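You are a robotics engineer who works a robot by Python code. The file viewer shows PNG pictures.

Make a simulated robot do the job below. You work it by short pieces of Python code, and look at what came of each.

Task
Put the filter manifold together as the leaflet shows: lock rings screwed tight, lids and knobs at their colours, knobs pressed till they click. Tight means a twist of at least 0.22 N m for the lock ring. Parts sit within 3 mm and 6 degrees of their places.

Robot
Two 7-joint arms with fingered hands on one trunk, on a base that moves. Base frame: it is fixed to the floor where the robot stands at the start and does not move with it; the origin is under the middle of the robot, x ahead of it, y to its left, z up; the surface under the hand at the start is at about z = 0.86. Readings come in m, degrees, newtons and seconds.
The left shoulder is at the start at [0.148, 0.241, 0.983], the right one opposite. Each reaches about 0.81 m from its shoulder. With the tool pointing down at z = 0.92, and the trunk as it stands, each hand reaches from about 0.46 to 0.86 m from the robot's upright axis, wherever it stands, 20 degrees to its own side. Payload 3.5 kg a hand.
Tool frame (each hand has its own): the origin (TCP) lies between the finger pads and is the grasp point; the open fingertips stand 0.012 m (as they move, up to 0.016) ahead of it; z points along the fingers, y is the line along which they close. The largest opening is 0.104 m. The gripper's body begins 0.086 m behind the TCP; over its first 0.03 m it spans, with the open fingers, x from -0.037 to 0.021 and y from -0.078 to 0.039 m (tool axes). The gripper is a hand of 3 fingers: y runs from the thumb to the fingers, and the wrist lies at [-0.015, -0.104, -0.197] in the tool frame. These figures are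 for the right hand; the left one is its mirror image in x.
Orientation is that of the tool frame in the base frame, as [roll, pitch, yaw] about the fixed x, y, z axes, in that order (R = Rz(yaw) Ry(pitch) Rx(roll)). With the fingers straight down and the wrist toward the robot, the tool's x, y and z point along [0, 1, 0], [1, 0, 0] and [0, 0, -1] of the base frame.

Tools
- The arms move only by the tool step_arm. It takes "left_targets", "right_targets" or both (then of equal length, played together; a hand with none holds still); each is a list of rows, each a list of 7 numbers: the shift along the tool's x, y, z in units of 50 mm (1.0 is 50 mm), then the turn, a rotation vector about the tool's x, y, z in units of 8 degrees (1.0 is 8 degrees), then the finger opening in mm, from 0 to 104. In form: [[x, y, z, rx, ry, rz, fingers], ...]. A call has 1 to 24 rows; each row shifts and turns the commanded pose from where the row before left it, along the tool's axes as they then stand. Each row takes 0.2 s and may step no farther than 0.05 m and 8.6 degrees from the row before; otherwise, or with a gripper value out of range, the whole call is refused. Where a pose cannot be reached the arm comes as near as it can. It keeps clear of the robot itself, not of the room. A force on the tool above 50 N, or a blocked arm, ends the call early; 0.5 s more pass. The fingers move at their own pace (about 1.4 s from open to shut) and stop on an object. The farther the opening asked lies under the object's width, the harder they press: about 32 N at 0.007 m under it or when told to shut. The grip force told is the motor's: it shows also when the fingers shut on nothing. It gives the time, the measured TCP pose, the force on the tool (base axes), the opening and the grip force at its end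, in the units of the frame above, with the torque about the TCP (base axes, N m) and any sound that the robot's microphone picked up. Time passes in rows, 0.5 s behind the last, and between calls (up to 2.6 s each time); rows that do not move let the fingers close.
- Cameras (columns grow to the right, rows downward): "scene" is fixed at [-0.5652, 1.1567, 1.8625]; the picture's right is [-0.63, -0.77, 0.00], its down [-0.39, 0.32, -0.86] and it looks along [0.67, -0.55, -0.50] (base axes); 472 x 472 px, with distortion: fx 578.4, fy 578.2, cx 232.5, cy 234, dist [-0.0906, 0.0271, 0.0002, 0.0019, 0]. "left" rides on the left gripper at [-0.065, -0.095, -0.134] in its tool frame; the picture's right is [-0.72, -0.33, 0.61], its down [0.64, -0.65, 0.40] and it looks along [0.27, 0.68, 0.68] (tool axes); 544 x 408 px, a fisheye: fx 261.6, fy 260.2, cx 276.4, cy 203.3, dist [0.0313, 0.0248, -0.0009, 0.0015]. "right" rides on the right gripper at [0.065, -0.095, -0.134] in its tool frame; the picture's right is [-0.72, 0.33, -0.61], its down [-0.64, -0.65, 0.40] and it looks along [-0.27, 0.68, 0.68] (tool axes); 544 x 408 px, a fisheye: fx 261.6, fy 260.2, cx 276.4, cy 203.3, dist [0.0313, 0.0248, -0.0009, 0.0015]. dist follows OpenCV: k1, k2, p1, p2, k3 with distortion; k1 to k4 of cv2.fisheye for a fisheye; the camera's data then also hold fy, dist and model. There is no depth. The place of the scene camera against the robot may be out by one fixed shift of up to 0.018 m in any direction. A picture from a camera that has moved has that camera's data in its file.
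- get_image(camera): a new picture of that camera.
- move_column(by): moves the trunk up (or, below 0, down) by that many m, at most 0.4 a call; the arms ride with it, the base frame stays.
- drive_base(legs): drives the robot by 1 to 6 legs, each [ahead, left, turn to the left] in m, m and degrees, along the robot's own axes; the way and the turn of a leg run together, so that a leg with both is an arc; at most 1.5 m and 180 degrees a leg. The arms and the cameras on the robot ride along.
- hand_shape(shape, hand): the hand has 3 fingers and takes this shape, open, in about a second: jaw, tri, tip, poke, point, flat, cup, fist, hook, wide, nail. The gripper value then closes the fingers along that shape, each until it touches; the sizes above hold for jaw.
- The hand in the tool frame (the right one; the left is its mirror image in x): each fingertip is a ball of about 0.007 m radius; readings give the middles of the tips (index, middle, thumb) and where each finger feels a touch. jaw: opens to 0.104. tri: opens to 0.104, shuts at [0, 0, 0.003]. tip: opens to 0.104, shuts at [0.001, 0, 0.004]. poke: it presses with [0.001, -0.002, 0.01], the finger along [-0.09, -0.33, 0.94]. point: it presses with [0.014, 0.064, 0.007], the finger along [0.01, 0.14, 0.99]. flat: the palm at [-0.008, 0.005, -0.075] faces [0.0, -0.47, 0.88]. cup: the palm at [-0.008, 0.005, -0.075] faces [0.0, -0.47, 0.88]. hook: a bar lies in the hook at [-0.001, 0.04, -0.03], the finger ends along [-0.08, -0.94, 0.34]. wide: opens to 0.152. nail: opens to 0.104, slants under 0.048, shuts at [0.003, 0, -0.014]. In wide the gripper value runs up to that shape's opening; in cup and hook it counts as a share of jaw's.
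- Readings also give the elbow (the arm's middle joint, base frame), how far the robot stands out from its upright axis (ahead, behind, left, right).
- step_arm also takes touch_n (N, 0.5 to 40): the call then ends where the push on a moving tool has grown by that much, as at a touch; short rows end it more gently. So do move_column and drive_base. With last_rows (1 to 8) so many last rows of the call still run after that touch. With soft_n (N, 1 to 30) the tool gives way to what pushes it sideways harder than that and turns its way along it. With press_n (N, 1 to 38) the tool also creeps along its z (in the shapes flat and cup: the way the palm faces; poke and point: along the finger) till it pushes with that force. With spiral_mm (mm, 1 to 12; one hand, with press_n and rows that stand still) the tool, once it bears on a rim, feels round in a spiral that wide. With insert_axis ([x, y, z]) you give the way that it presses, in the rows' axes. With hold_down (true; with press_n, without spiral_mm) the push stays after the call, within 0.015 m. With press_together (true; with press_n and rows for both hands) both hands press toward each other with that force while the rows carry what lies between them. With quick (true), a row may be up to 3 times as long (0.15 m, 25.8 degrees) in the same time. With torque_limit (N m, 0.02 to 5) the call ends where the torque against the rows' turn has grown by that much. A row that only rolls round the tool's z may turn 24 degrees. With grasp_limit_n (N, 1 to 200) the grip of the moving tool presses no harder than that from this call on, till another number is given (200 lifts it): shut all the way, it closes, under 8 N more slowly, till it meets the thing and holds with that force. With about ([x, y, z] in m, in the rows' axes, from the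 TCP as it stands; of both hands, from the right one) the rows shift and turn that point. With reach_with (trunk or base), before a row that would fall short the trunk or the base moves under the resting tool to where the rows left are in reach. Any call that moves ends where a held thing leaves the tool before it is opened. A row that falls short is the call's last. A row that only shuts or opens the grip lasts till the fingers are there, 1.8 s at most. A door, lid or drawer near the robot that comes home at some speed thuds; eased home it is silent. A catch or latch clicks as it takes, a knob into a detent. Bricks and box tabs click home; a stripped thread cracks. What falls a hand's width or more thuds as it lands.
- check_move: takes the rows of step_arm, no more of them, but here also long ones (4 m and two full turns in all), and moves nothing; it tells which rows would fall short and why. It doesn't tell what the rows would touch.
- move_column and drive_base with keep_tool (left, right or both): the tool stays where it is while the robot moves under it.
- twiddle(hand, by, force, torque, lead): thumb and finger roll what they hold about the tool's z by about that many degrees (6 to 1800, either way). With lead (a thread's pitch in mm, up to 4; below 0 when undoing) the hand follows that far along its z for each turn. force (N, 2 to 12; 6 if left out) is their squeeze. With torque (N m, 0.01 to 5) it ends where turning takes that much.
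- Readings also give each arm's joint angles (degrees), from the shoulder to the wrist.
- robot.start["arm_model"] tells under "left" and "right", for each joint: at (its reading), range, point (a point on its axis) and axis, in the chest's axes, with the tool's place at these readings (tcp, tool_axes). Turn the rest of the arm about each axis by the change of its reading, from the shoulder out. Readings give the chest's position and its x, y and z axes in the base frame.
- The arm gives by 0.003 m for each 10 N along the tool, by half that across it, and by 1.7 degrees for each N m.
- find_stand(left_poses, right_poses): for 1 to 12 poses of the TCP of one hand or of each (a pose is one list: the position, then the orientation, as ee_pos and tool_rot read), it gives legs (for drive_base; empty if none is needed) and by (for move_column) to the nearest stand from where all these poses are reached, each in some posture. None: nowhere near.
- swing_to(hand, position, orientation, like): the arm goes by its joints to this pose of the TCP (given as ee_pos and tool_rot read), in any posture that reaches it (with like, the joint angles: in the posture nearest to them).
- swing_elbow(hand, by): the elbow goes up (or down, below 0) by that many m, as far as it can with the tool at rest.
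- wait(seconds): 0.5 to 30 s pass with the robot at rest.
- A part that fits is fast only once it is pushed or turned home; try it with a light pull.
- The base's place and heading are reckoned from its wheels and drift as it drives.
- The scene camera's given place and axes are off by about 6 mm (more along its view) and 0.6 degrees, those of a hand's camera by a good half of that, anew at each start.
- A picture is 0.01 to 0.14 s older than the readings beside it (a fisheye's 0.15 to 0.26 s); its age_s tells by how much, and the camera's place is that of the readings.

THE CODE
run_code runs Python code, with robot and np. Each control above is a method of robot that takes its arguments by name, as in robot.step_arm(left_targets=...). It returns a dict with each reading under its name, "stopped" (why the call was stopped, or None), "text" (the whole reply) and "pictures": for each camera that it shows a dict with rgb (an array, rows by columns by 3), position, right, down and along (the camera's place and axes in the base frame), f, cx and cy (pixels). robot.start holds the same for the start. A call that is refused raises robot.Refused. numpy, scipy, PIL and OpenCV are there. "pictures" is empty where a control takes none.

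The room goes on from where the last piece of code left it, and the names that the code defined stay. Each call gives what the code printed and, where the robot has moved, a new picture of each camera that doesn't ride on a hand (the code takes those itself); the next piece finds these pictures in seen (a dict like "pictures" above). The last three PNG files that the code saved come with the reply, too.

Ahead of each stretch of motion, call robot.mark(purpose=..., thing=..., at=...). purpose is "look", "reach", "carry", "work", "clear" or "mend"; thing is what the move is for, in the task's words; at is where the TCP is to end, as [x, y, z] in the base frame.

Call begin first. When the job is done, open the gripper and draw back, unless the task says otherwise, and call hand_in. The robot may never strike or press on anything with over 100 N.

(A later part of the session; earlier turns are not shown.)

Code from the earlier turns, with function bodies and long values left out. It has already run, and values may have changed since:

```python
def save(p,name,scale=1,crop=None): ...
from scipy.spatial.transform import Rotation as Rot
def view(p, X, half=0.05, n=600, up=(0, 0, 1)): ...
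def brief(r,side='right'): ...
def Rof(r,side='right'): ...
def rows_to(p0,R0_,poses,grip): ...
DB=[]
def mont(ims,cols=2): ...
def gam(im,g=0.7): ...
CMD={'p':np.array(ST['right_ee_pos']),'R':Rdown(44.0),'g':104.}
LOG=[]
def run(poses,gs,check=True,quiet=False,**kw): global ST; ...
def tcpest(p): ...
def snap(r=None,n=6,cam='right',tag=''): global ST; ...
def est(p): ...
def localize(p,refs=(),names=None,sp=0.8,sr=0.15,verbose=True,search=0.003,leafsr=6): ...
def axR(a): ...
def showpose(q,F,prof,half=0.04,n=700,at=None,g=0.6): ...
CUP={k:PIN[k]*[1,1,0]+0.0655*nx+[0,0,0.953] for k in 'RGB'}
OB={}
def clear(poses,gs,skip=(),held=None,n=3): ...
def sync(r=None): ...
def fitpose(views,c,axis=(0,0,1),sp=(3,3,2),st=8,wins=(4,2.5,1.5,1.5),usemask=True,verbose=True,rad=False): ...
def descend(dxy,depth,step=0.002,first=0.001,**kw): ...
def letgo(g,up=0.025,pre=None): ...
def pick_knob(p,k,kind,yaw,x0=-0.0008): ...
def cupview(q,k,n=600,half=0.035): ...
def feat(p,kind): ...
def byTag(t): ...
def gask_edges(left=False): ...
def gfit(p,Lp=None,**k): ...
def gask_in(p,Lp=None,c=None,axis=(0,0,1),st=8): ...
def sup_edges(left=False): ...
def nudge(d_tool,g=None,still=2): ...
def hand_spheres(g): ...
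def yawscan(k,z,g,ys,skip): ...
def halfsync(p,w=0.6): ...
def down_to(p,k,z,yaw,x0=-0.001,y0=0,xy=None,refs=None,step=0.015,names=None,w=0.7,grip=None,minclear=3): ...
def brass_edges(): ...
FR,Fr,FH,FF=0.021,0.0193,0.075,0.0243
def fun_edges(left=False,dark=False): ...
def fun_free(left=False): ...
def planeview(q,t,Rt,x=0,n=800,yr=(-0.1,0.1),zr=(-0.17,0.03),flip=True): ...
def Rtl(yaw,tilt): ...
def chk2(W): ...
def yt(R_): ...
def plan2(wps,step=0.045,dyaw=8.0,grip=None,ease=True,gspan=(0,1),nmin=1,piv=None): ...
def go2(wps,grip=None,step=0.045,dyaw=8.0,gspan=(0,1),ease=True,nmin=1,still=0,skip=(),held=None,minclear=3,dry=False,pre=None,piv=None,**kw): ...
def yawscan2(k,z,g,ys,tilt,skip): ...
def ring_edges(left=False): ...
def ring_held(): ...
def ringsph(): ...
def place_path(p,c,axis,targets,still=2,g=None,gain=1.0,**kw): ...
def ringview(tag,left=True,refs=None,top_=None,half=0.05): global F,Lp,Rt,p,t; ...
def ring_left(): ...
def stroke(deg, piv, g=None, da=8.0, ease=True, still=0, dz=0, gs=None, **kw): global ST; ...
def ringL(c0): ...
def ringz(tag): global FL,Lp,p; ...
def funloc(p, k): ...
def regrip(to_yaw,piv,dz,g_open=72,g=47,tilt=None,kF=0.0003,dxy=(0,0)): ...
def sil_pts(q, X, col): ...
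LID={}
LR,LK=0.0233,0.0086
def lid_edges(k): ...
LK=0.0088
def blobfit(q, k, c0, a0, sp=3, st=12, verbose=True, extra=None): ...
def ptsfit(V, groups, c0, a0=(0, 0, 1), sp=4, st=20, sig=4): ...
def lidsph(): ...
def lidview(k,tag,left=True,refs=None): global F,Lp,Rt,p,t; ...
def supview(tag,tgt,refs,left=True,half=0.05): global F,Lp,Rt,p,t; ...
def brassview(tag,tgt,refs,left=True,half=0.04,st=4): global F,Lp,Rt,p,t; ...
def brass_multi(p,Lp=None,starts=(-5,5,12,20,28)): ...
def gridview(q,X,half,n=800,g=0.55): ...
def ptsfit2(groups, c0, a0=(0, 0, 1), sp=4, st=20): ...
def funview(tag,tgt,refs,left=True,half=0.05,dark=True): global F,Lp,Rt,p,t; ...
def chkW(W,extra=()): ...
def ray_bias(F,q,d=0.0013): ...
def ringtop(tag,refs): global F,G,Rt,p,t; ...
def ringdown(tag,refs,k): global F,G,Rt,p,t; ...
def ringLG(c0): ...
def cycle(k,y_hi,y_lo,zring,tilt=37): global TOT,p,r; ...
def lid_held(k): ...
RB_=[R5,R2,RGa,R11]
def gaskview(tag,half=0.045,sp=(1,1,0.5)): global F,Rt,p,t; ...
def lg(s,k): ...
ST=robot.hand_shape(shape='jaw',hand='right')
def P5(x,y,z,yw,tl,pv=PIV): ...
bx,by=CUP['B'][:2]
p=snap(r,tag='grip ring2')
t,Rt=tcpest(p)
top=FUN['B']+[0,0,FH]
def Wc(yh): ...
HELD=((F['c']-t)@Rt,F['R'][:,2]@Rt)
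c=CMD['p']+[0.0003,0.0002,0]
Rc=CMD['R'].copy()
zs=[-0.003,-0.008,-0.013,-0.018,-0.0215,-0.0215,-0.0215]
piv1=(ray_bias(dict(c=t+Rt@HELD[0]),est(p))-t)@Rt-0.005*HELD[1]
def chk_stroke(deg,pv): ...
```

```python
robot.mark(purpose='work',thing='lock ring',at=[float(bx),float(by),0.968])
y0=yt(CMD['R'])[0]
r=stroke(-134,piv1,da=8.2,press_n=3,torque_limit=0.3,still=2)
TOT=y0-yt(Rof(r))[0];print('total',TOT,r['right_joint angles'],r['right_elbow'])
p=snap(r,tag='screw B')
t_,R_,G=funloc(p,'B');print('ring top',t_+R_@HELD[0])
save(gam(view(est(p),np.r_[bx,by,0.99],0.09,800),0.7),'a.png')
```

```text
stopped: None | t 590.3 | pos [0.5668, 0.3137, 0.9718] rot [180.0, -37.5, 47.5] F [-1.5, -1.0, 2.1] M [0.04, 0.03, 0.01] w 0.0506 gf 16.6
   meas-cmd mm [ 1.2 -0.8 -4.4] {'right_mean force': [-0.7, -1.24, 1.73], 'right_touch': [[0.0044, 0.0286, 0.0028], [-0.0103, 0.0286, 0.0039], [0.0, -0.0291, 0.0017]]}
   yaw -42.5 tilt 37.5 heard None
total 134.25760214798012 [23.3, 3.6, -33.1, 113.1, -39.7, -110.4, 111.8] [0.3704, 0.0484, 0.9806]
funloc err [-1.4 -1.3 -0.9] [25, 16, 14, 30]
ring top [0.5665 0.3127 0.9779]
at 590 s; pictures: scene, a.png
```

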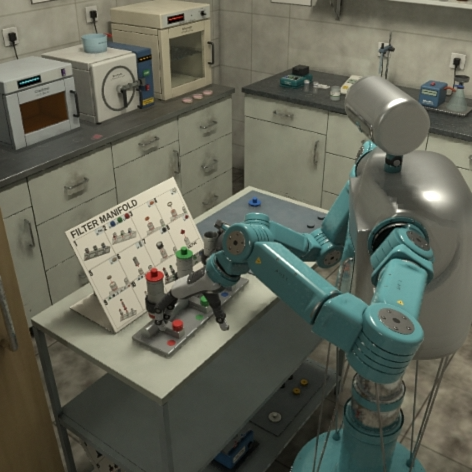

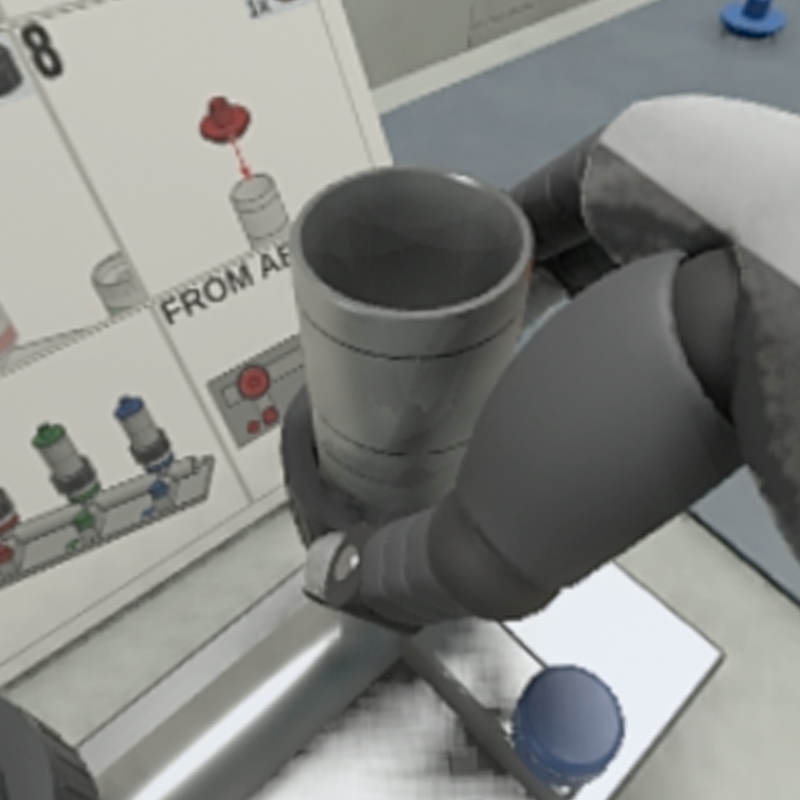

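```python
piv=np.array([-0.0014,0.001,-0.0009])
ok=cycle('B',94,-42,0.979-TOT/360*0.0027);print(ok)
save(gam(view(est(p),np.r_[bx,by,0.99],0.09,600),0.7),'a.png')
```

```text
funloc err [-1.4 -1.3 -0.9] [25, 16, 14, 30]
corr [-2.5 -1.   0.4]
stopped: None | t 596.8 | pos [0.5617, 0.3105, 0.9732] rot [-179.8, -36.8, -175.9] F [-1.4, 0.8, 0.3] M [0.06, -0.01, 0.02] w 0.0472 gf 11.0
   meas-cmd mm [-0.4  1.1 -0. ] {'right_mean force': [-0.69, 0.06, -0.05], 'right_touch': [[0.0058, 0.0294, 0.002], [-0.0109, 0.0299, 0.0048], [-0.0002, -0.0277, 0.0014]]}
   yaw 94.2 tilt 36.8
stopped: None | t 600.9 | pos [0.5661, 0.3137, 0.9705] rot [179.6, -37.1, 48.6] F [4.1, 4.0, 3.5] M [-0.01, 0.04, 0.03] w 0.0508 gf 17.8
   meas-cmd mm [ 2.1  1.3 -2.7] {'right_mean force': [3.97, 3.4, 3.78], 'right_touch': [[0.0065, 0.0287, 0.0032], [-0.0099, 0.0301, 0.004], [0.0005, -0.0278, 0.0026]]}
   yaw -41.6 tilt 37.1 heard None
total 270 [22.7, 3.5, -33.1, 113.2, -39.9, -109.7, 111.1]
True
at 601 s; pictures: scene, a.png
```

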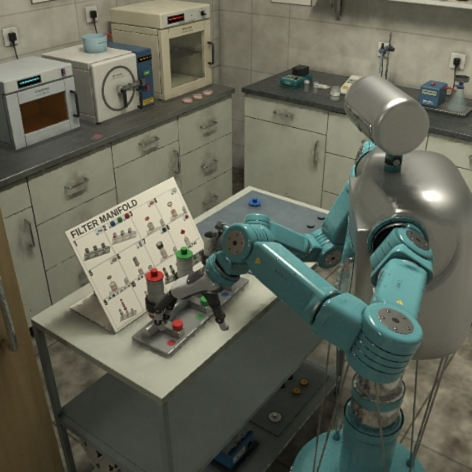

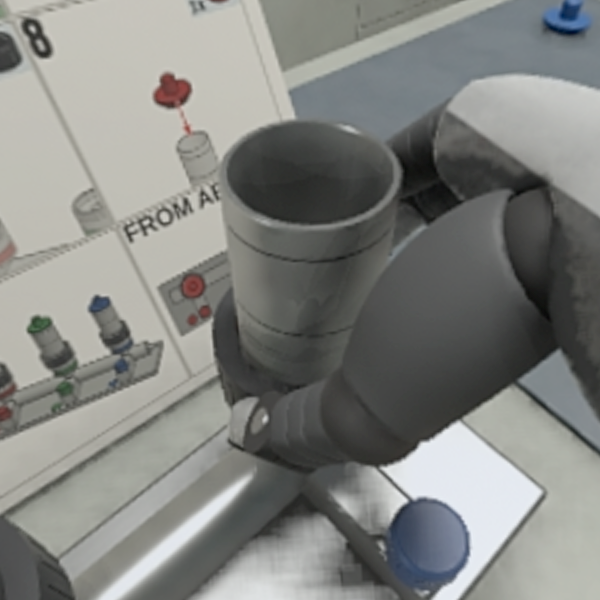

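```python
PT=np.array([0.5647,0.3119])
def cycle2(k,y_hi,y_lo,zring,tilt=37,lim=0.3):
    global p,TOT,r
    t_,R_,G=funloc(p,k);e=np.clip(np.r_[CUP[k][:2],zring-0.0050]-(t_+R_@piv),-0.004,0.004)
    F_=np.array(ST.get('right_mean force',ST['right_wrist_force']));c=CMD['p']+CMD['R']@piv
    dxy=PT-(c[:2]+0.0003*F_[:2]);dz=e[2]-0.0003*max(0,F_[2]);print('corr',(dxy*1000).round(1),round(dz*1000,1))
    r=regrip(y_hi,piv,dz,tilt=tilt,dxy=dxy)
    y0=yt(Rof(r))[0]
    r=stroke(y_lo-y0,piv,da=8.2,press_n=3,torque_limit=lim,still=2);TOT+=y0-yt(Rof(r))[0]
    p=snap(r,tag='screw '+k);print('total %.0f'%TOT,r['right_joint angles'])
    return not(r['stopped'] or np.hypot(*r['right_wrist_force'][:2])>6.5 or r['right_moment'][2]>0.1 or any('reach' in x for x in r))
ok=cycle2('B',94,-42,0.979-TOT/360*0.0027);print(ok)
save(gam(view(est(p),np.r_[bx,by,0.99],0.09,600),0.7),'a.png')
```

```text
funloc err [-0.6 -2.2 -0.4] [25, 18, 14, 30]
corr [-2.2 -0.9] 0.1
stopped: None | t 607.6 | pos [0.5592, 0.3106, 0.9711] rot [-180.0, -37.2, -176.3] F [-0.6, 0.9, -0.1] M [-0.02, 0.0, 0.0] w 0.0478 gf 10.4
   meas-cmd mm [-3.9 -0.2 -1.8] {'right_mean force': [-0.81, 0.15, 0.09], 'right_touch': [[0.0054, 0.0283, 0.0023], [-0.0096, 0.031, 0.004], [0.0003, -0.0271, 0.003]]}
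   yaw 93.7 tilt 37.2
stopped: None | t 611.8 | pos [0.5653, 0.315, 0.9683] rot [179.5, -37.2, 48.7] F [9.0, 6.9, 1.4] M [-0.06, -0.12, 0.07] w 0.0504 gf 16.0
   meas-cmd mm [ 0.2  1.2 -4.6] {'right_mean force': [8.63, 6.55, 3.3], 'right_touch': [[0.0062, 0.0283, 0.0038], [-0.009, 0.0312, 0.0052], [0.0022, -0.0272, 0.0032]]}
   yaw -41.6 tilt 37.2 heard None
total 405 [21.9, 2.6, -32.5, 112.9, -41.1, -108.5, 110.8]
False
at 612 s; pictures: scene, a.png
```

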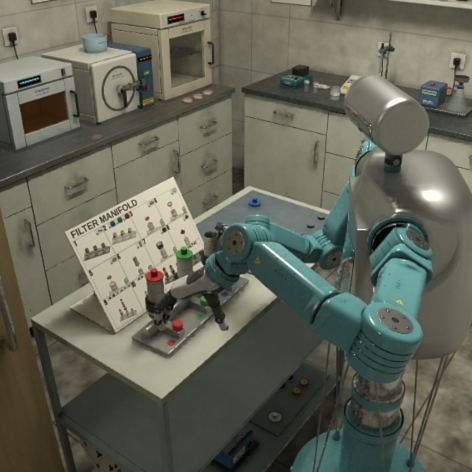

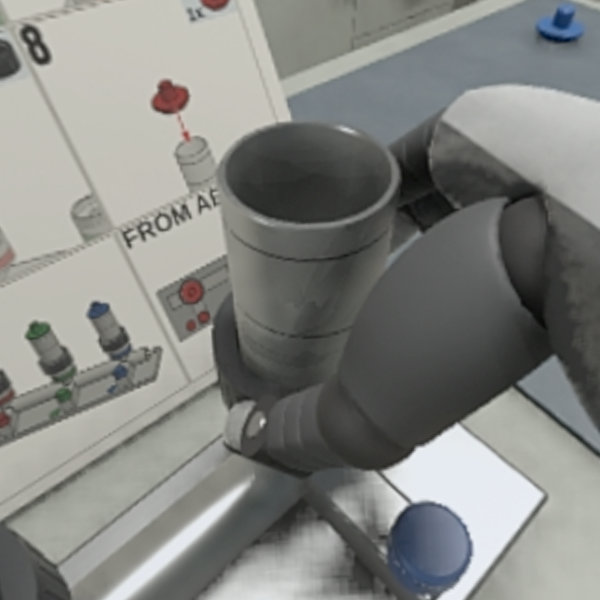

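```python
CMD['p']=CMD['p']+np.array([-0.0039,-0.0013,0])
PT=np.array([0.5648,0.3119])
t_,R_,G=funloc(p,'B');zring=0.979-TOT/360*0.0027
e=np.r_[CUP['B'][:2],zring-0.0050]-(t_+R_@piv);F_=np.array(ST['right_mean force']);c=CMD['p']+CMD['R']@piv
kF=0.0004;dxy=PT-(c[:2]+kF*F_[:2]);dz=e[2]-0.0003*F_[2]+0.001;print(e*1000,dxy*1000,dz*1000)
r=regrip(94,piv,dz,tilt=37,dxy=dxy,kF=kF)
print('pivot',np.array(r['right_ee_pos'])+Rof(r)@piv)
p=snap(r,tag='regrip B');localize(p,RB_);t,Rt=tcpest(p);print('true pivot-cup',((t+Rt@piv)[:2]-CUP['B'][:2])*1000,(t+Rt@piv)[2])
G=fitpose([(est(p),[('c',Fr,0,0,75,'lum',-1),('c',FR,0,225,60,'any'),('c',Fr,0,150,50,'lum',-1),('s',FR,-0.03,-0.004,-1,'any')],0.35)],top,sp=(2,2,0.5),st=0.3,wins=(4,2.5,1.5),usemask=False);print((G['c']-top)*1000)
save(gam(view(est(p),np.r_[bx,by,0.99],0.09,600),0.7),'a.png')
```

```text
funloc err [-1.4 -1.3 -0.1] [25, 18, 14, 26]
[-1.1279 -2.2913  2.6912] [ 0.3013 -2.5147] 2.7012494389603754
stopped: None | t 618.3 | pos [0.5629, 0.3098, 0.9708] rot [179.9, -37.4, -176.2] F [-1.0, 1.0, 0.0] M [-0.01, 0.04, 0.0] w 0.0477 gf 11.7
   meas-cmd mm [-0.3 -1.  -2.2] {'right_mean force': [-0.87, -0.01, 0.03], 'right_touch': [[0.0063, 0.0282, 0.0036], [-0.0107, 0.0301, 0.0034], [0.0003, -0.0281, 0.0021]]}
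   yaw 93.7 tilt 37.4
pivot [0.5645 0.3109 0.9707]
loc right 270 [-0.33  0.68 -0.17  0.03 -0.11  0.01] sd [0.05 0.07 0.15 0.03 0.03 0.02] [('dotB', 1.1)] [(13, 0.3), (7, 0.5), (15, 0.2), (8, 0.5)]
true pivot-cup [-1.0872 -0.5408] 0.9704969461062286
fit c [0.5647 0.3115 1.0373] axis [0.0001 0.0083 1.    ] tilt 0.5 dr -0.00 sd [0.12 0.25 0.21 0.19 0.21] [(25, 0.14), (15, 0.31), (16, 0.13), (18, 0.21)]
[-0.1957 -0.4973 -0.5474]
at 618 s; pictures: scene, a.png
```

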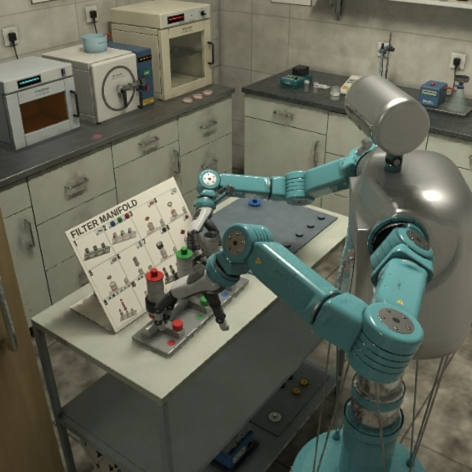

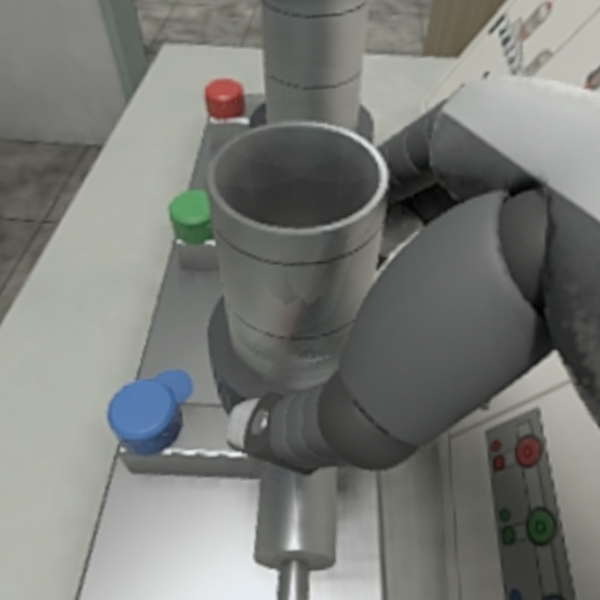

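```python
def stroke3(y_lo,dxy=(0,0),lim=0.3,da=8.2):
    global TOT,p,r
    y0=yt(Rof(ST))[0];deg=y_lo-y0;up=CMD['R'].T@[0,0,1.];n=int(np.ceil(abs(deg)/da))+1;w=np.ones(n);w[0]=0.55;w[-1]=0.45
    u=np.cumsum(w)/w.sum();c=CMD['p']+CMD['R']@piv;ps=[]
    for x in u:
        R_=Rot.from_euler('z',deg*x,degrees=True).as_matrix()@CMD['R'];ps.append((c+np.r_[dxy,0]*x-R_@piv,R_))
    ps+=[ps[-1]]*2
    r=run(ps,[float(CMD['g'])]*len(ps),press_n=3,torque_limit=lim,insert_axis=[float(x) for x in -up])
    if not r['stopped']:
        CMD['p'][:2]=ps[-1][0][:2];CMD['R']=ps[-1][1]
    TOT+=y0-yt(Rof(r))[0];p=snap(r,tag='screw B');print('   yaw %.1f tilt %.1f'%yt(Rof(r)),'heard',r.get('heard'),'total %.0f'%TOT,r['right_joint angles'])
    return not(r['stopped'] or np.hypot(*r['right_wrist_force'][:2])>6.5 or r['right_moment'][2]>0.1 or any('reach' in x for x in r))
def regrip3(y_hi=94):
    global r
    t_,R_,G=funloc(p,'B');zring=0.979-TOT/360*0.0027
    e=np.r_[CUP['B'][:2],zring-0.0050]-(t_+R_@piv);F_=np.array(ST['right_mean force']);c=CMD['p']+CMD['R']@piv
    kF=0.0004;dxy=PT-(c[:2]+kF*F_[:2]);dz=np.clip(e[2],-0.004,0.004)-0.0003*max(0,F_[2])+0.001;print('corr',(dxy*1000).round(1),round(dz*1000,1))
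    r=regrip(y_hi,piv,dz,tilt=37,dxy=dxy,kF=kF)
    m=np.array(r['right_ee_pos'])+Rof(r)@piv;print('pivot',m);return m
ok=stroke3(-42,dxy=(0.0005,0.0010));print(ok)
```

```text
stopped: None | t 622.4 | pos [0.5661, 0.3142, 0.9699] rot [179.8, -37.0, 47.9] F [-0.6, -0.8, 3.2] M [-0.02, 0.03, 0.02] w 0.0507 gf 15.5
   meas-cmd mm [ 0.4 -0.6 -3.1] {'right_mean force': [-0.85, -0.81, 3.24], 'right_touch': [[0.0067, 0.0281, 0.0033], [-0.0097, 0.0297, 0.0041], [-0.0001, -0.0296, 0.0023]]}
   yaw -42.2 tilt 37.0 heard None total 541 [22.2, 2.5, -32.1, 112.6, -40.8, -109.0, 110.7]
True
at 622 s; pictures: scene
```

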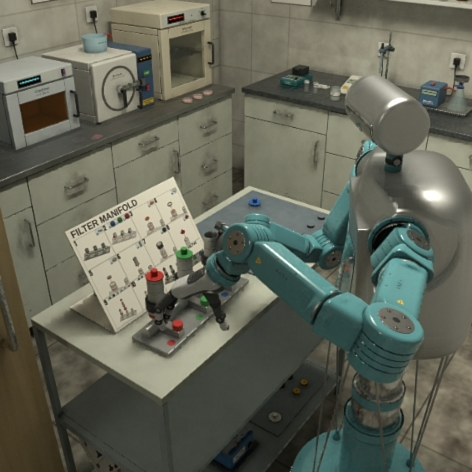

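```python
PT=np.array([0.5651,0.3125])
for i in range(2):
    m=regrip3(94)
    d=np.array([0.5648,0.3117])-m[:2]
    if np.hypot(*d)>0.0025: print('off',d);break
    ok=stroke3(-42,dxy=d*0.7)
    if not ok: break
print(ok)
save(gam(view(est(p),np.r_[bx,by,0.99],0.09,600),0.7),'a.png')
```

```text
funloc err [-1.3 -0.9  0.6] [25, 17, 14, 28]
corr [ 0.1 -0.1] 0.8
stopped: None | t 628.9 | pos [0.5638, 0.3109, 0.9709] rot [179.6, -37.7, -176.1] F [-1.5, -0.9, 1.1] M [0.0, -0.02, 0.03] w 0.0479 gf 10.9
   meas-cmd mm [ 0.3 -0.5 -1.8] {'right_mean force': [-0.99, -1.2, -0.04], 'right_touch': [[0.0045, 0.0296, 0.0031], [-0.0106, 0.0303, 0.004], [0.0007, -0.027, 0.0016]]}
   yaw 93.7 tilt 37.7
pivot [0.5654 0.312  0.9708]
stopped: None | t 633.0 | pos [0.5663, 0.3136, 0.969] rot [179.7, -36.8, 48.2] F [-0.7, 0.5, 3.1] M [-0.05, 0.02, 0.05] w 0.0506 gf 17.1
   meas-cmd mm [ 1.3 -0.6 -3.7] {'right_mean force': [-0.99, -0.61, 2.91], 'right_touch': [[0.0045, 0.0283, 0.0033], [-0.0108, 0.0294, 0.004], [-0.0001, -0.0287, 0.0022]]}
   yaw -42.0 tilt 36.8 heard None total 677 [21.7, 2.0, -31.7, 112.6, -41.5, -108.4, 110.0]
funloc err [-0.6 -0.9  0.5] [25, 19, 14, 28]
corr [0.8 0.5] 0.7
stopped: None | t 639.7 | pos [0.5644, 0.3112, 0.9695] rot [179.7, -37.6, -176.2] F [-1.5, -0.2, 0.2] M [-0.02, -0.05, 0.03] w 0.048 gf 11.9
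   meas-cmd mm [ 0.9 -0.2 -1.9] {'right_mean force': [-0.76, -0.32, -0.07], 'right_touch': [[0.0055, 0.0292, 0.0031], [-0.0101, 0.0301, 0.0033], [-0.0009, -0.0277, 0.0027]]}
   yaw 93.6 tilt 37.6
pivot [0.566  0.3123 0.9694]
stopped: None | t 643.8 | pos [0.5664, 0.3142, 0.9668] rot [179.7, -36.8, 48.2] F [1.4, 0.3, 3.4] M [0.03, 0.01, 0.02] w 0.0502 gf 16.4
   meas-cmd mm [ 1.8  0.2 -4.6] {'right_mean force': [0.58, 0.93, 3.28], 'right_touch': [[0.0061, 0.028, 0.0033], [-0.0103, 0.0287, 0.0034], [0.001, -0.0286, 0.0028]]}
   yaw -42.0 tilt 36.8 heard None total 813 [21.3, 1.8, -31.5, 112.7, -41.7, -108.1, 109.7]
True
at 644 s; pictures: scene, a.png
```

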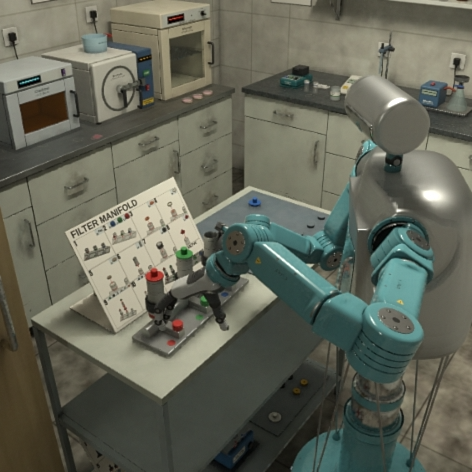

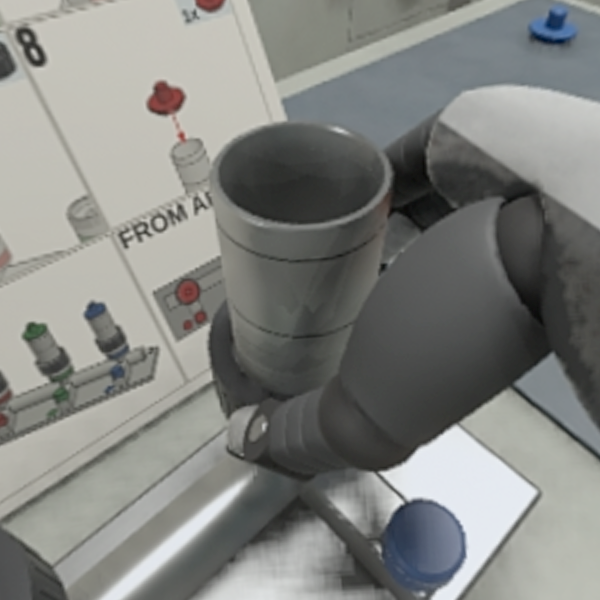

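```python
PT=np.array([0.5648,0.3123])
m=regrip3(98)
d=np.array([0.5648,0.3118])-m[:2];print(d)
if np.hypot(*d)<0.0025:
    ok=stroke3(-44,dxy=d*0.6)
print(ok,r['right_moment'],r.get('heard'))
save(gam(view(est(p),np.r_[bx,by,0.99],0.09,600),0.7),'a.png')
```

```text
funloc err [ 0.2 -0.2 -1.1] [25, 19, 14, 28]
corr [ 0.3 -0.1] 0.2
stopped: None | t 650.3 | pos [0.5629, 0.3116, 0.9688] rot [179.8, -37.2, -172.1] F [-1.3, -0.7, 0.0] M [0.03, -0.01, -0.02] w 0.0467 gf 11.5
   meas-cmd mm [-0.4  0.5 -0.1] {'right_mean force': [-1.04, -1.08, -0.13], 'right_touch': [[0.0064, 0.0291, 0.0032], [-0.0095, 0.0304, 0.0032], [0.0005, -0.0282, 0.0014]]}
   yaw 97.8 tilt 37.2
pivot [0.5644 0.3128 0.9687]
[ 0.0004 -0.001 ]
stopped: stopped in row 18 (right hand): the torque grew by the amount asked; the commanded pose is now the measured one | t 654.4 | pos [0.5656, 0.3146, 0.9657] rot [180.0, -37.4, 61.5] F [1.3, 0.1, 1.1] M [-0.02, -0.04, 0.08] w 0.0504 gf 16.5
   meas-cmd mm [ 0.1  1.  -3.2] {'right_touch': [[0.0058, 0.0286, 0.0029], [-0.0107, 0.0298, 0.0037], [0.0006, -0.0277, 0.0031]], 'stopped in row 18 (right hand)': 'the torque grew by the amount asked; the commanded pose is now the measured one'}
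   yaw -28.5 tilt 37.4 heard None total 939 [17.5, 7.6, -29.4, 119.5, -32.1, -99.5, 102.7]
False [-0.02, -0.04, 0.08] None
at 654 s; pictures: scene, a.png
```

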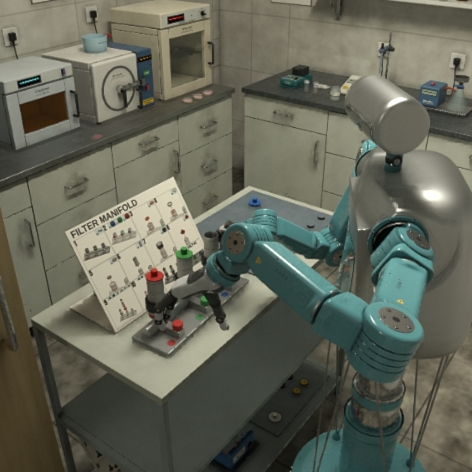

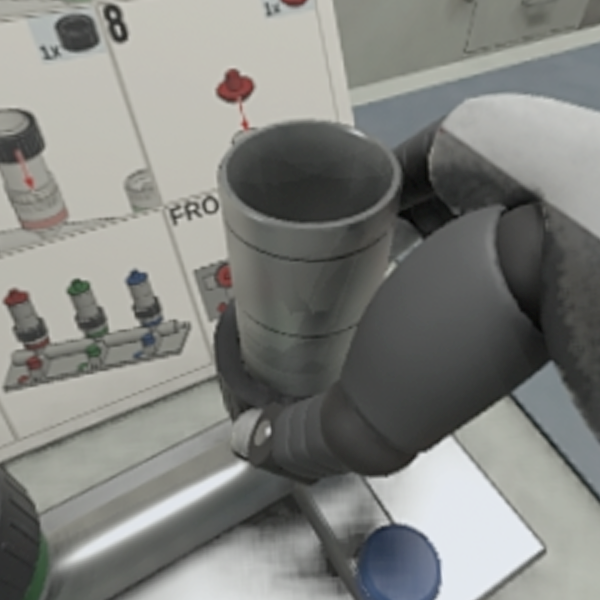

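```python
print([(lg(s,'clock'),lg(s,'right_moment')) for s in LOG if 466<float(lg(s,'clock'))<470])
r=stroke(-2.4,piv,da=1.2,ease=False,torque_limit=0.3,still=2)
print(r['right_moment'],r.get('heard'))
```

```text
[('467.5', '[-0.03, -0.05, 0.23]'), ('468.9', '[-0.04, -0.11, 0.38]')]
stopped: None | t 655.5 | pos [0.5656, 0.3149, 0.966] rot [179.9, -37.4, 59.6] F [2.5, 2.1, -0.5] M [0.01, 0.02, 0.22] w 0.0506 gf 16.5
   meas-cmd mm [-0.1  0.3  0.3] {'right_mean force': [2.51, 0.99, 0.41], 'right_touch': [[0.006, 0.0294, 0.0025], [-0.0104, 0.0301, 0.0031], [-0.0008, -0.0289, 0.0014]]}
   yaw -30.5 tilt 37.4 heard None
[0.01, 0.02, 0.22] None
at 655 s; pictures: scene
```

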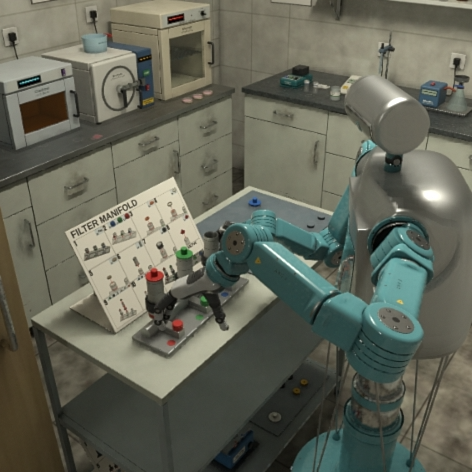

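```python
r=stroke(-2.2,piv,da=1.1,ease=False,torque_limit=0.2,still=2)
print(r['right_moment'],r.get('heard'))
```

```text
stopped: None | t 656.7 | pos [0.5653, 0.3154, 0.9667] rot [179.8, -37.5, 57.6] F [2.1, 1.2, 0.3] M [0.02, 0.0, 0.39] w 0.0503 gf 15.5
   meas-cmd mm [-0.5  0.8  1. ] {'right_mean force': [2.91, 1.36, 0.22], 'right_touch': [[0.006, 0.0287, 0.0033], [-0.0119, 0.03, 0.0035], [-0.0016, -0.0282, 0.0029]]}
   yaw -32.5 tilt 37.5 heard None
[0.02, 0.0, 0.39] None
at 657 s; pictures: scene
```

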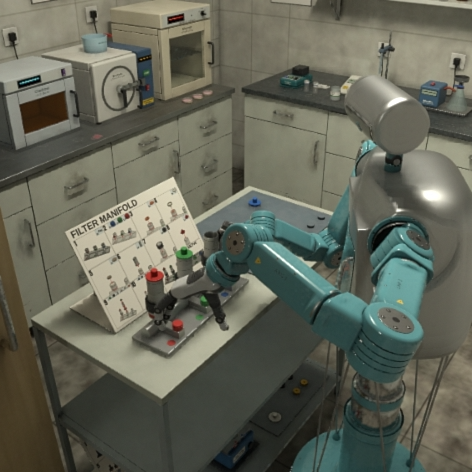

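```python
OB['ringB']=[0.5652,0.3121,0.0295,0.942,0.971]
l3=LID['B']
c0=dict(CMD);sync();CMD['g']=104
print(clear([(CMD['p'],CMD['R'])],[104]))
y0,t0=yt(CMD['R']);h=np.array([-np.sin(np.radians(y0)),np.cos(np.radians(y0))]);c=CMD['p'].copy()
for yl in (-25,-15,-5):
    W=[(*(c[:2]-0.03*h),c[2]+0.012,y0,t0),(*(c[:2]-0.075*h+[0.015,-0.01]),c[2]+0.032,y0,t0-3),(0.64,0.13,1.01,-28,22),(0.82,-0.08,0.97,yl,4),(l3[0],l3[1],0.922,yl,0)]
    go2(W,grip=36,gspan=(0.3,0.9),dry=True)
CMD.update(c0)
```

```text
{'funB': (5.2, 0, 4)}
rows 15 clearance {'funB': (11.0, 0, 4)}
None
rows 15 clearance {'funB': (11.0, 0, 4)}
None
rows 15 clearance {'funB': (11.0, 0, 4)}
None
at 657 s; pictures: scene
```

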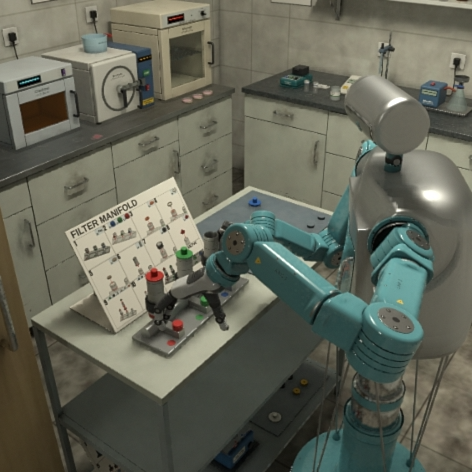

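```python
robot.mark(purpose='clear',thing='lock ring',at=[float(c[0]-0.075*h[0]+0.015),float(c[1]-0.075*h[1]-0.01),float(c[2]+0.032)])
try:
    ST=robot.hand_shape(shape='tri',hand='right');CMD['g']=104
except robot.Refused as e:
    print('refused',e);raise
brief(ST);print(ST.get('heard'));sync()
y0,t0=yt(CMD['R']);c=CMD['p'].copy()
if ST['right_grip_width']>0.08 and np.linalg.norm(ST['right_wrist_force'])<2.5:
    r=go2([(*(c[:2]-0.03*h),c[2]+0.012,y0,t0),(*(c[:2]-0.07*h+[0.008,-0.006]),c[2]+0.03,y0,t0-2)],step=0.03,grip=95,ease=False)
    if not r['stopped']:
        robot.mark(purpose='reach',thing='blue lid',at=[float(l3[0]),float(l3[1]),0.891])
        r=go2([(0.64,0.13,1.01,-26,22),(0.82,-0.08,0.97,-13,4),(l3[0],l3[1],0.922,-10,0)],grip=36,gspan=(0.1,0.85),still=2,piv=(0,0.0015,0))
        p=snap(r,tag='hover lidB');t,Rt=tcpest(p)
        F=fitpose([(est(p),lid_edges('B'),0.4)],l3,(0,0,1),sp=(4,4,0.4),st=0.3,wins=(7,4,2.5,1.5))
        print((F['c']-l3)*1000,(F['c']-t)@Rt*1000,r['right_joint angles'])
        save(mont([showpose(est(p),F,[(LR,0),(LK-0.0006,0.0158)],0.05,600),gam(view(est(p),F['c'],0.05,600),0.7)]),'a.png')
```

```text
stopped: None | t 657.6 | pos [0.5648, 0.3133, 0.9648] rot [179.9, -37.3, 56.8] F [-0.2, 0.3, -0.3] M [0.0, 0.03, 0.01] w 0.0955 gf 0.1
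None
rows 3 clearance {'funB': (13.8, 0, 4)}
stopped: None | t 658.6 | pos [0.5347, 0.2478, 0.9972] rot [-179.6, -35.5, 56.7] F [-0.3, -1.0, -0.3] M [0.01, 0.01, 0.04] w 0.095 gf 0.0
   meas-cmd mm [-0.5 -0.5  2.4] {}
rows 13 clearance {}
stopped: None | t 661.8 | pos [0.8689, -0.1257, 0.9213] rot [-179.9, -0.1, 80.0] F [0.3, -0.3, -0.4] M [0.0, 0.03, 0.0] w 0.0353 gf 0.0
   meas-cmd mm [ 0.2  0.6 -0.7] {'right_mean force': [0.45, -0.07, 0.12]}
fit c [ 0.8715 -0.1264  0.8767] axis [-0.0015  0.0007  1.    ] tilt 0.1 dr 0.00 sd [0.21 0.17 0.36 0.28 0.27] [(23, 0.1), (19, 0.2), (20, 0.09), (5, 0.09)]
[1.3677 0.0865 0.0976] [-0.3462  2.7746 44.5657] [16.3, 47.3, 27.1, 69.7, 22.1, -69.3, 20.8]
at 662 s; pictures: scene, a.png
```

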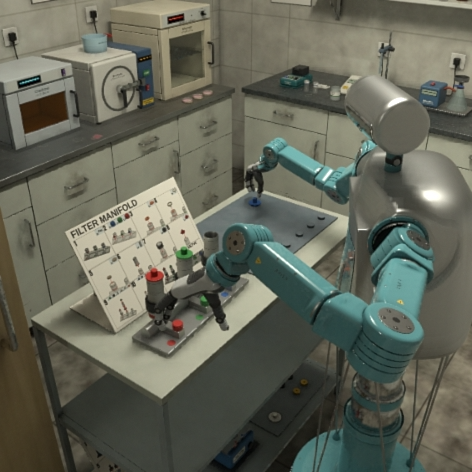

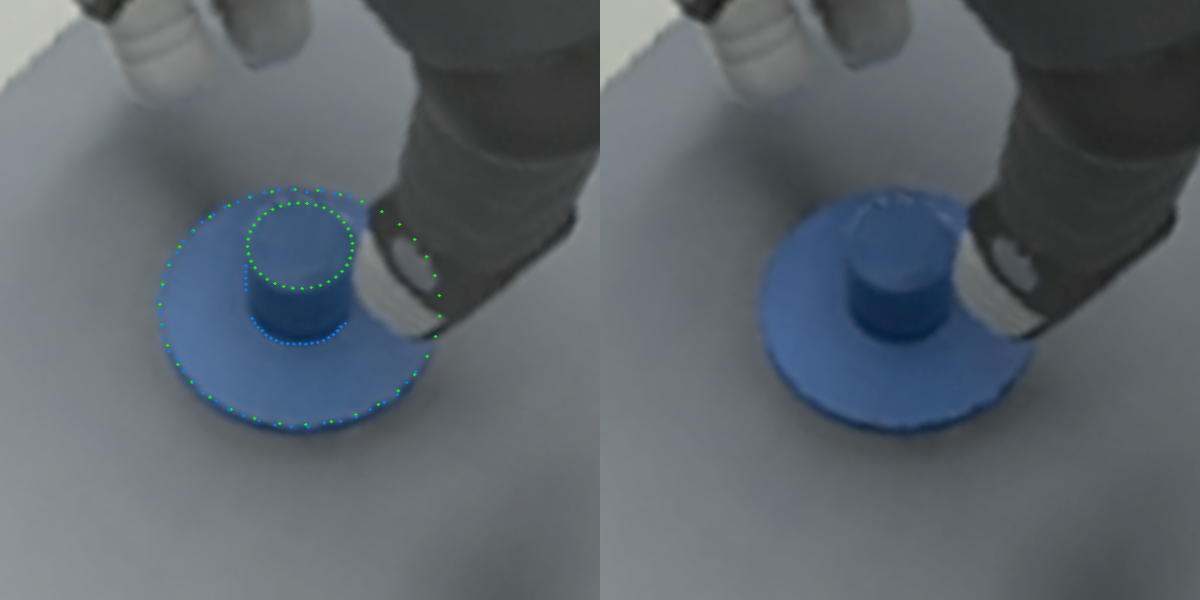

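```python
l3=F['c'].copy();halfsync(p,0.6)
r=go2([(l3[0],l3[1],0.906,-10,0),(l3[0],l3[1],0.8912,-10,0)],step=0.012,piv=(-0.0002,0.0015,0),still=2,skip=['lidB','lkB'],grip=32.5)
p=snap(r,tag='at lidB');t,Rt=tcpest(p)
F=fitpose([(est(p),lid_edges('B'),0.4)],l3,(0,0,1),sp=(3,3,0.5),st=0.3,wins=(5,3,2,1.5))
print((F['c']-l3)*1000,(F['c']-t)@Rt*1000,r['right_fingertips'])
save(mont([showpose(est(p),F,[(LR,0),(LK-0.0006,0.0158)],0.05,600),gam(view(est(p),F['c'],0.05,600),0.7)]),'a.png')
```

```text
rows 4 clearance {}
stopped: None | t 663.2 | pos [0.8715, -0.1245, 0.8913] rot [-179.9, -0.1, 80.0] F [0.7, 0.2, -0.2] M [0.03, 0.02, 0.0] w 0.033 gf 0.0
   meas-cmd mm [1.4 1.5 0.1] {'right_mean force': [0.83, -0.1, 0.0]}
fit c [ 0.8732 -0.1275  0.8771] axis [-0.002   0.0007  1.    ] tilt 0.1 dr 0.00 sd [0.37 0.24 0.47 0.29 0.3 ] [(12, 0.36), (11, 0.45), (12, 0.16), (5, 0.35)]
[ 1.6864 -1.0294  0.4021] [-2.6473  2.209  14.1605] [[0.008, 0.0229, 0.0037], [-0.0087, 0.0234, 0.0044], [0.0003, -0.0238, 0.0029]]
at 663 s; pictures: scene, a.png
```

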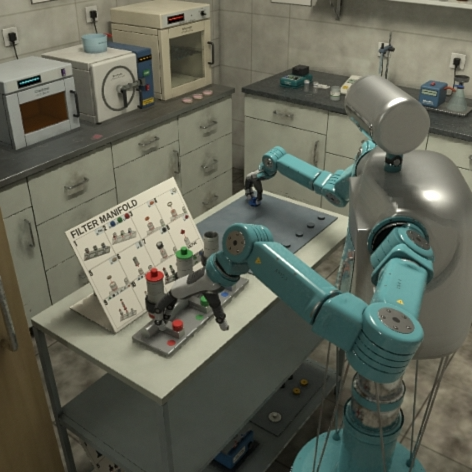

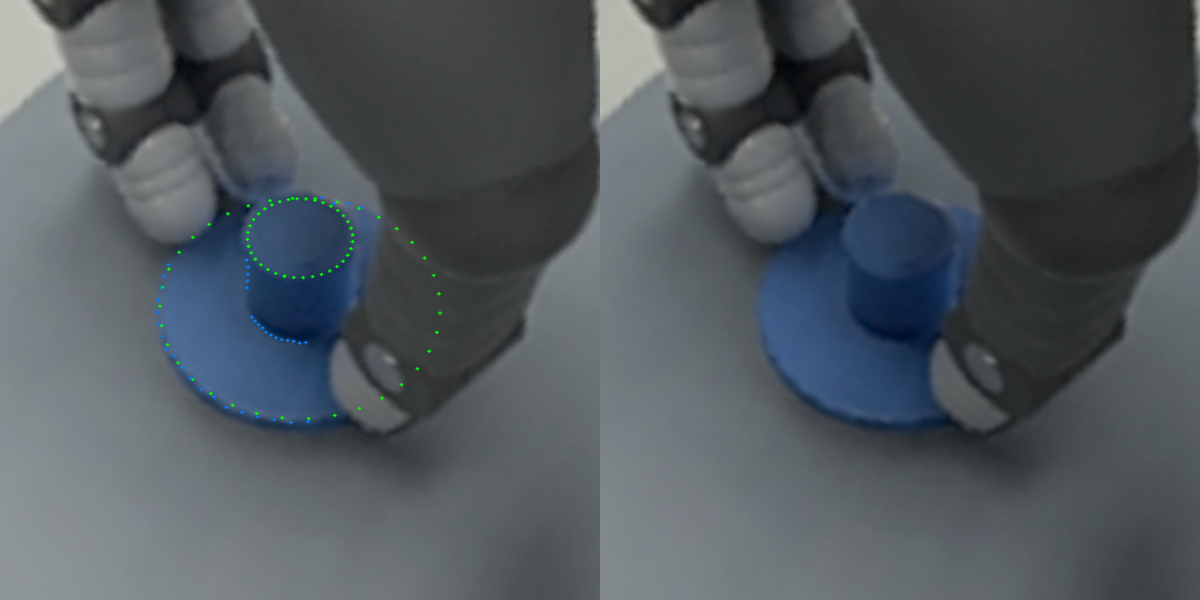

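```python
c=CMD['p']+CMD['R']@np.array([-0.0019,0.0005,0]);Rc=CMD['R'].copy()
r=run([(c,Rc)]*3,[28.,24.5,24.5])
p=snap(r,tag='at lidB 2');t,Rt=tcpest(p)
F=fitpose([(est(p),lid_edges('B'),0.4)],F['c'],(0,0,1),sp=(2,2,0.4),st=0.3,wins=(4,2.5,1.5))
print((F['c']-l3)*1000,(F['c']-t)@Rt*1000,r['right_fingertips'])
q=DB[221];t_,R_=tcpest(q);G=fitpose([(est(q),lid_edges('G'),0.4)],t_+R_@[0,0.0015,0.015],(0,0,1),sp=(2,2,0.4),st=0.3,wins=(4,2.5,1.5));print('green was',(G['c']-t_)@R_*1000)
save(mont([showpose(est(p),F,[(LR,0),(LK-0.0006,0.0158)],0.05,600),gam(view(est(p),F['c'],0.05,600),0.7)]),'a.png')
```

```text
stopped: None | t 664.6 | pos [0.8707, -0.1275, 0.8919] rot [-179.9, -0.1, 80.0] F [0.6, -0.1, -0.1] M [0.01, 0.0, -0.02] w 0.0244 gf 0.1
   meas-cmd mm [0.5 0.4 0.7] {'right_mean force': [0.01, -0.14, -0.05]}
fit c [ 0.8752 -0.1292  0.8773] axis [-0.0003  0.0012  1.    ] tilt 0.1 dr 0.00 sd [0.31 0.2  0.38 0.29 0.29] [(8, 0.1), (11, 0.32), (13, 0.24), (5, 0.37)]
[ 3.7249 -2.742   0.5859] [-0.8873  4.7815 14.5753] [[0.0092, 0.0198, 0.004], [-0.0099, 0.02, 0.0042], [0.0002, -0.0217, 0.0033]]
fit c [ 0.8613 -0.026   0.8773] axis [ 0.0009 -0.0024  1.    ] tilt 0.1 dr -0.00 sd [0.28 0.17 0.37 0.28 0.28] [(19, 0.31), (12, 0.19), (14, 0.09), (5, 0.51)]
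green was [ 0.967   0.1019 15.1094]
at 665 s; pictures: scene, a.png
```

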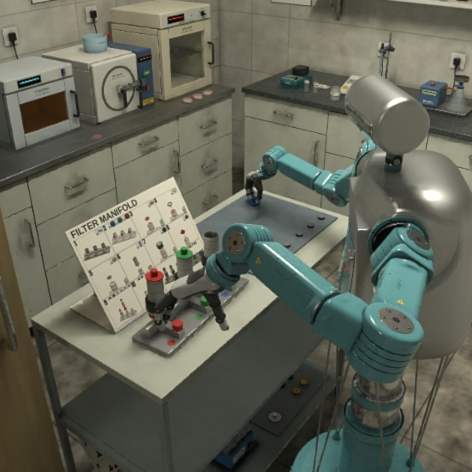

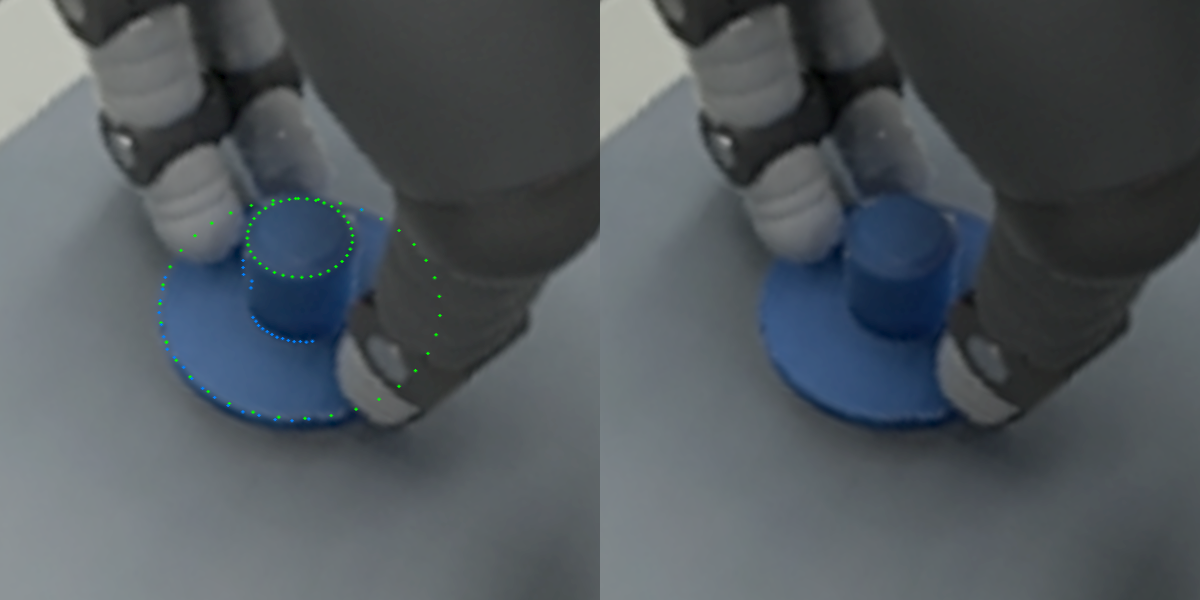

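```python
c=CMD['p']+CMD['R']@np.array([-0.0002,0.0014,0.0004]);Rc=CMD['R'].copy()
r=run([(c,Rc)]*5,[21.,17.8,14.4,11.,11.])
p=snap(r,tag='grip lidB');t,Rt=tcpest(p)
F=fitpose([(est(p),lid_held('B'),0.35)],t+Rt@[0,0.003,0.0145],(0,0,1),sp=(2,2,0.7),st=2,wins=(4,2.5,1.5,1.2),usemask=False)
print((F['c']-l3)*1000,(F['c']-t)@Rt*1000,F['R'][:,2]@Rt,r['right_fingertips'])
save(mont([showpose(est(p),F,[(LR,0),(LK-0.0006,0.0158)],0.05,600),gam(view(est(p),F['c'],0.05,600),0.7)]),'a.png')
print([(lg(s,'clock'),lg(s,'right_grip_width'),lg(s,'right_gripper_force'),lg(s,'right_touch')) for s in LOG if 482<float(lg(s,'clock'))<495])
```

```text
stopped: None | t 666.3 | pos [0.8716, -0.1281, 0.8919] rot [-180.0, -0.1, 80.0] F [-0.1, -1.6, 2.9] M [-0.03, -0.03, 0.01] w 0.0128 gf 14.3
   meas-cmd mm [0.  0.3 1.1] {'right_mean force': [-0.1, -0.02, 0.41], 'right_touch': [[0.005, 0.0083, 0.004], [-0.0076, 0.0116, 0.0033], [-0.0011, -0.0038, 0.001]]}
fit c [ 0.8762 -0.1331  0.8788] axis [ 0.0064 -0.0112  0.9999] tilt 0.7 dr 0.00 sd [0.35 0.32 0.46 1.41 1.28] [(6, 0.37), (4, 0.36), (18, 0.18), (17, 0.22)]
[ 4.6536 -6.7164  2.0241] [-4.2029  5.3702 13.1396] [-0.0082  0.0082 -0.9999] [[0.0094, 0.008, 0.0035], [-0.0099, 0.0147, 0.0026], [-0.0002, -0.0082, 0.0011]]
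[('483.0', '0.0338', '0.0', None), ('484.3', '0.0338', '0.0', None), ('486.6', '0.0141', '17.6', '[[0.0055, 0.0093, 0.0029], [-0.0074, 0.0112, 0.0027], [-0.0002, -0.0049, 0.0006]]'), ('490.4', '0.0146', '16.9', '[[0.0062, 0.0085, 0.0028], [-0.006, 0.0105, 0.0031], [-0.0006, -0.0046, 0.0014]]'), ('491.5', '0.0146', '16.7', '[[0.0046, 0.0088, 0.0025], [-0.006, 0.011, 0.0033], [-0.0001, -0.0052, 0.0022]]'), ('493.9', '0.0147', '19.3', '[[0.0051, 0.0095, 0.0027], [-0.0057, 0.011, 0.005], [-0.0002, -0.006, 0.0014]]')]
at 666 s; pictures: scene, a.png
```

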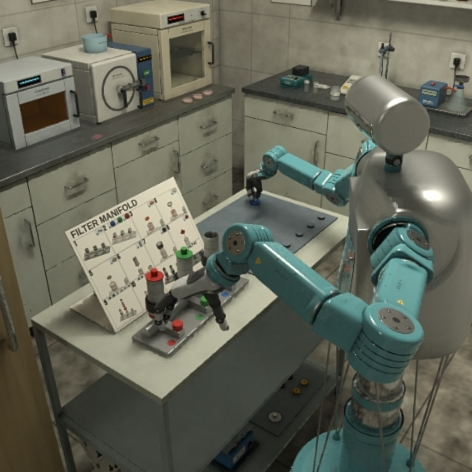

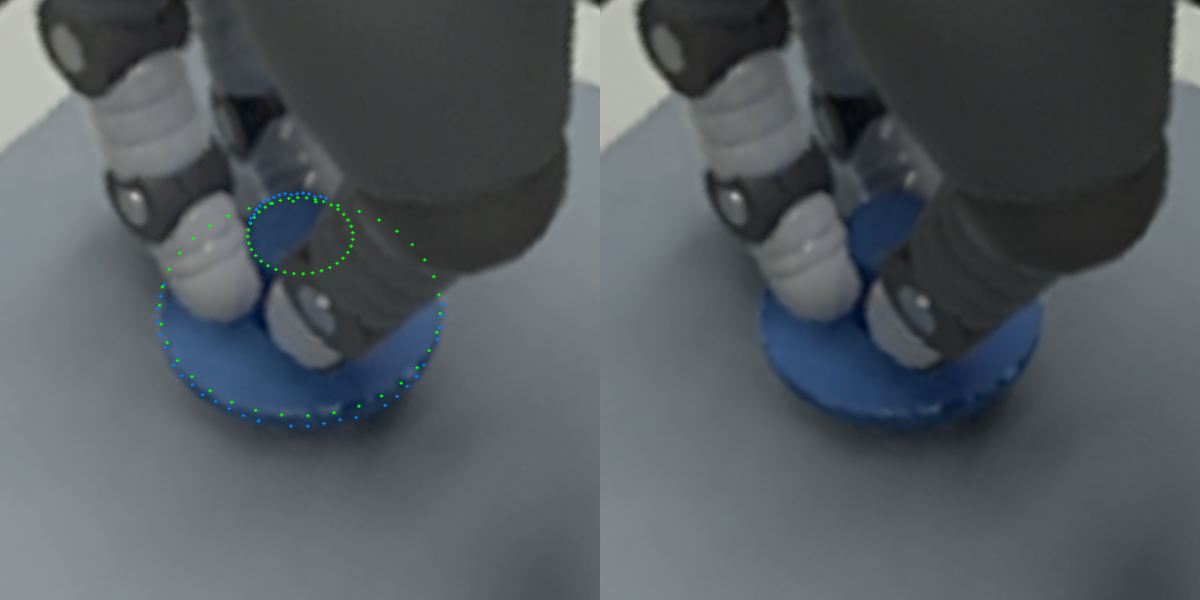

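```python
HELD=(np.array([-0.0038,0.005,0.0135]),np.array([0,0,-1.]));hl=lidsph()
OB.pop('lidB');OB.pop('lkB')
top=np.array([0.5648,0.3117,1.0376])
robot.mark(purpose='carry',thing='blue lid',at=[float(top[0]),float(top[1]),1.054])
c=CMD['p']+CMD['R']@HELD[0]
W=[(c[0]-0.002,c[1]+0.003,0.905,-10,0),(0.83,-0.07,0.96,-4,0),(0.68,0.15,1.05,22,0),(0.59,0.275,1.075,36,0),(top[0],top[1],1.063,40,0)]
go2(W,step=0.042,piv=HELD[0],held=hl,dry=True)
r=go2(W,step=0.042,piv=HELD[0],held=hl,still=2,minclear=8)
print(r['right_fingertips'],r['right_joint angles'])
lidview('B','lid over B',left=False,refs=RB_)
```

```text
rows 16 clearance {}
None
rows 16 clearance {}
stopped: None | t 670.4 | pos [0.5616, 0.3119, 1.0748] rot [-179.8, 0.0, 130.1] F [0.2, 0.2, 0.0] M [0.0, -0.03, 0.04] w 0.0119 gf 3.3
   meas-cmd mm [ 3.1  0.5 -1.7] {'right_mean force': [-0.29, 0.35, -0.38], 'right_touch': [[0.0039, 0.0054, 0.0034], [-0.0066, 0.0088, 0.0047], [-0.0026, -0.0082, 0.0022]]}
[[0.0091, 0.0085, 0.0028], [-0.0083, 0.0138, 0.0034], [-0.0008, -0.0136, 0.0032]] [60.5, 37.7, -45.7, 120.4, 39.2, -104.4, 57.7]
loc right 279 [-0.76  0.62 -0.43 -0.08  0.19  0.01] sd [0.17 0.11 0.18 0.04 0.05 0.02] [('dotG', 0.6), ('dotB', 0.7), ('btopR', 0.7), ('bbotR', 0.5), ('bbotB', 2.3)] [(29, 0.5), (12, 0.3), (37, 0.3), (16, 0.4)]
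fit c [0.5654 0.3107 1.0602] axis [-0.0313  0.0014  0.9995] tilt 1.8 dr 0.00 sd [0.41 0.25 0.49 1.31 1.83] [(6, 0.43), (4, 0.47), (20, 0.44), (18, 0.1)]
lid in tool [-4.3585  2.3801 14.1635] [ 0.0223 -0.03   -0.9993] off [ 0.5865 -1.035  22.5846]
at 670 s; pictures: scene, a.png
```

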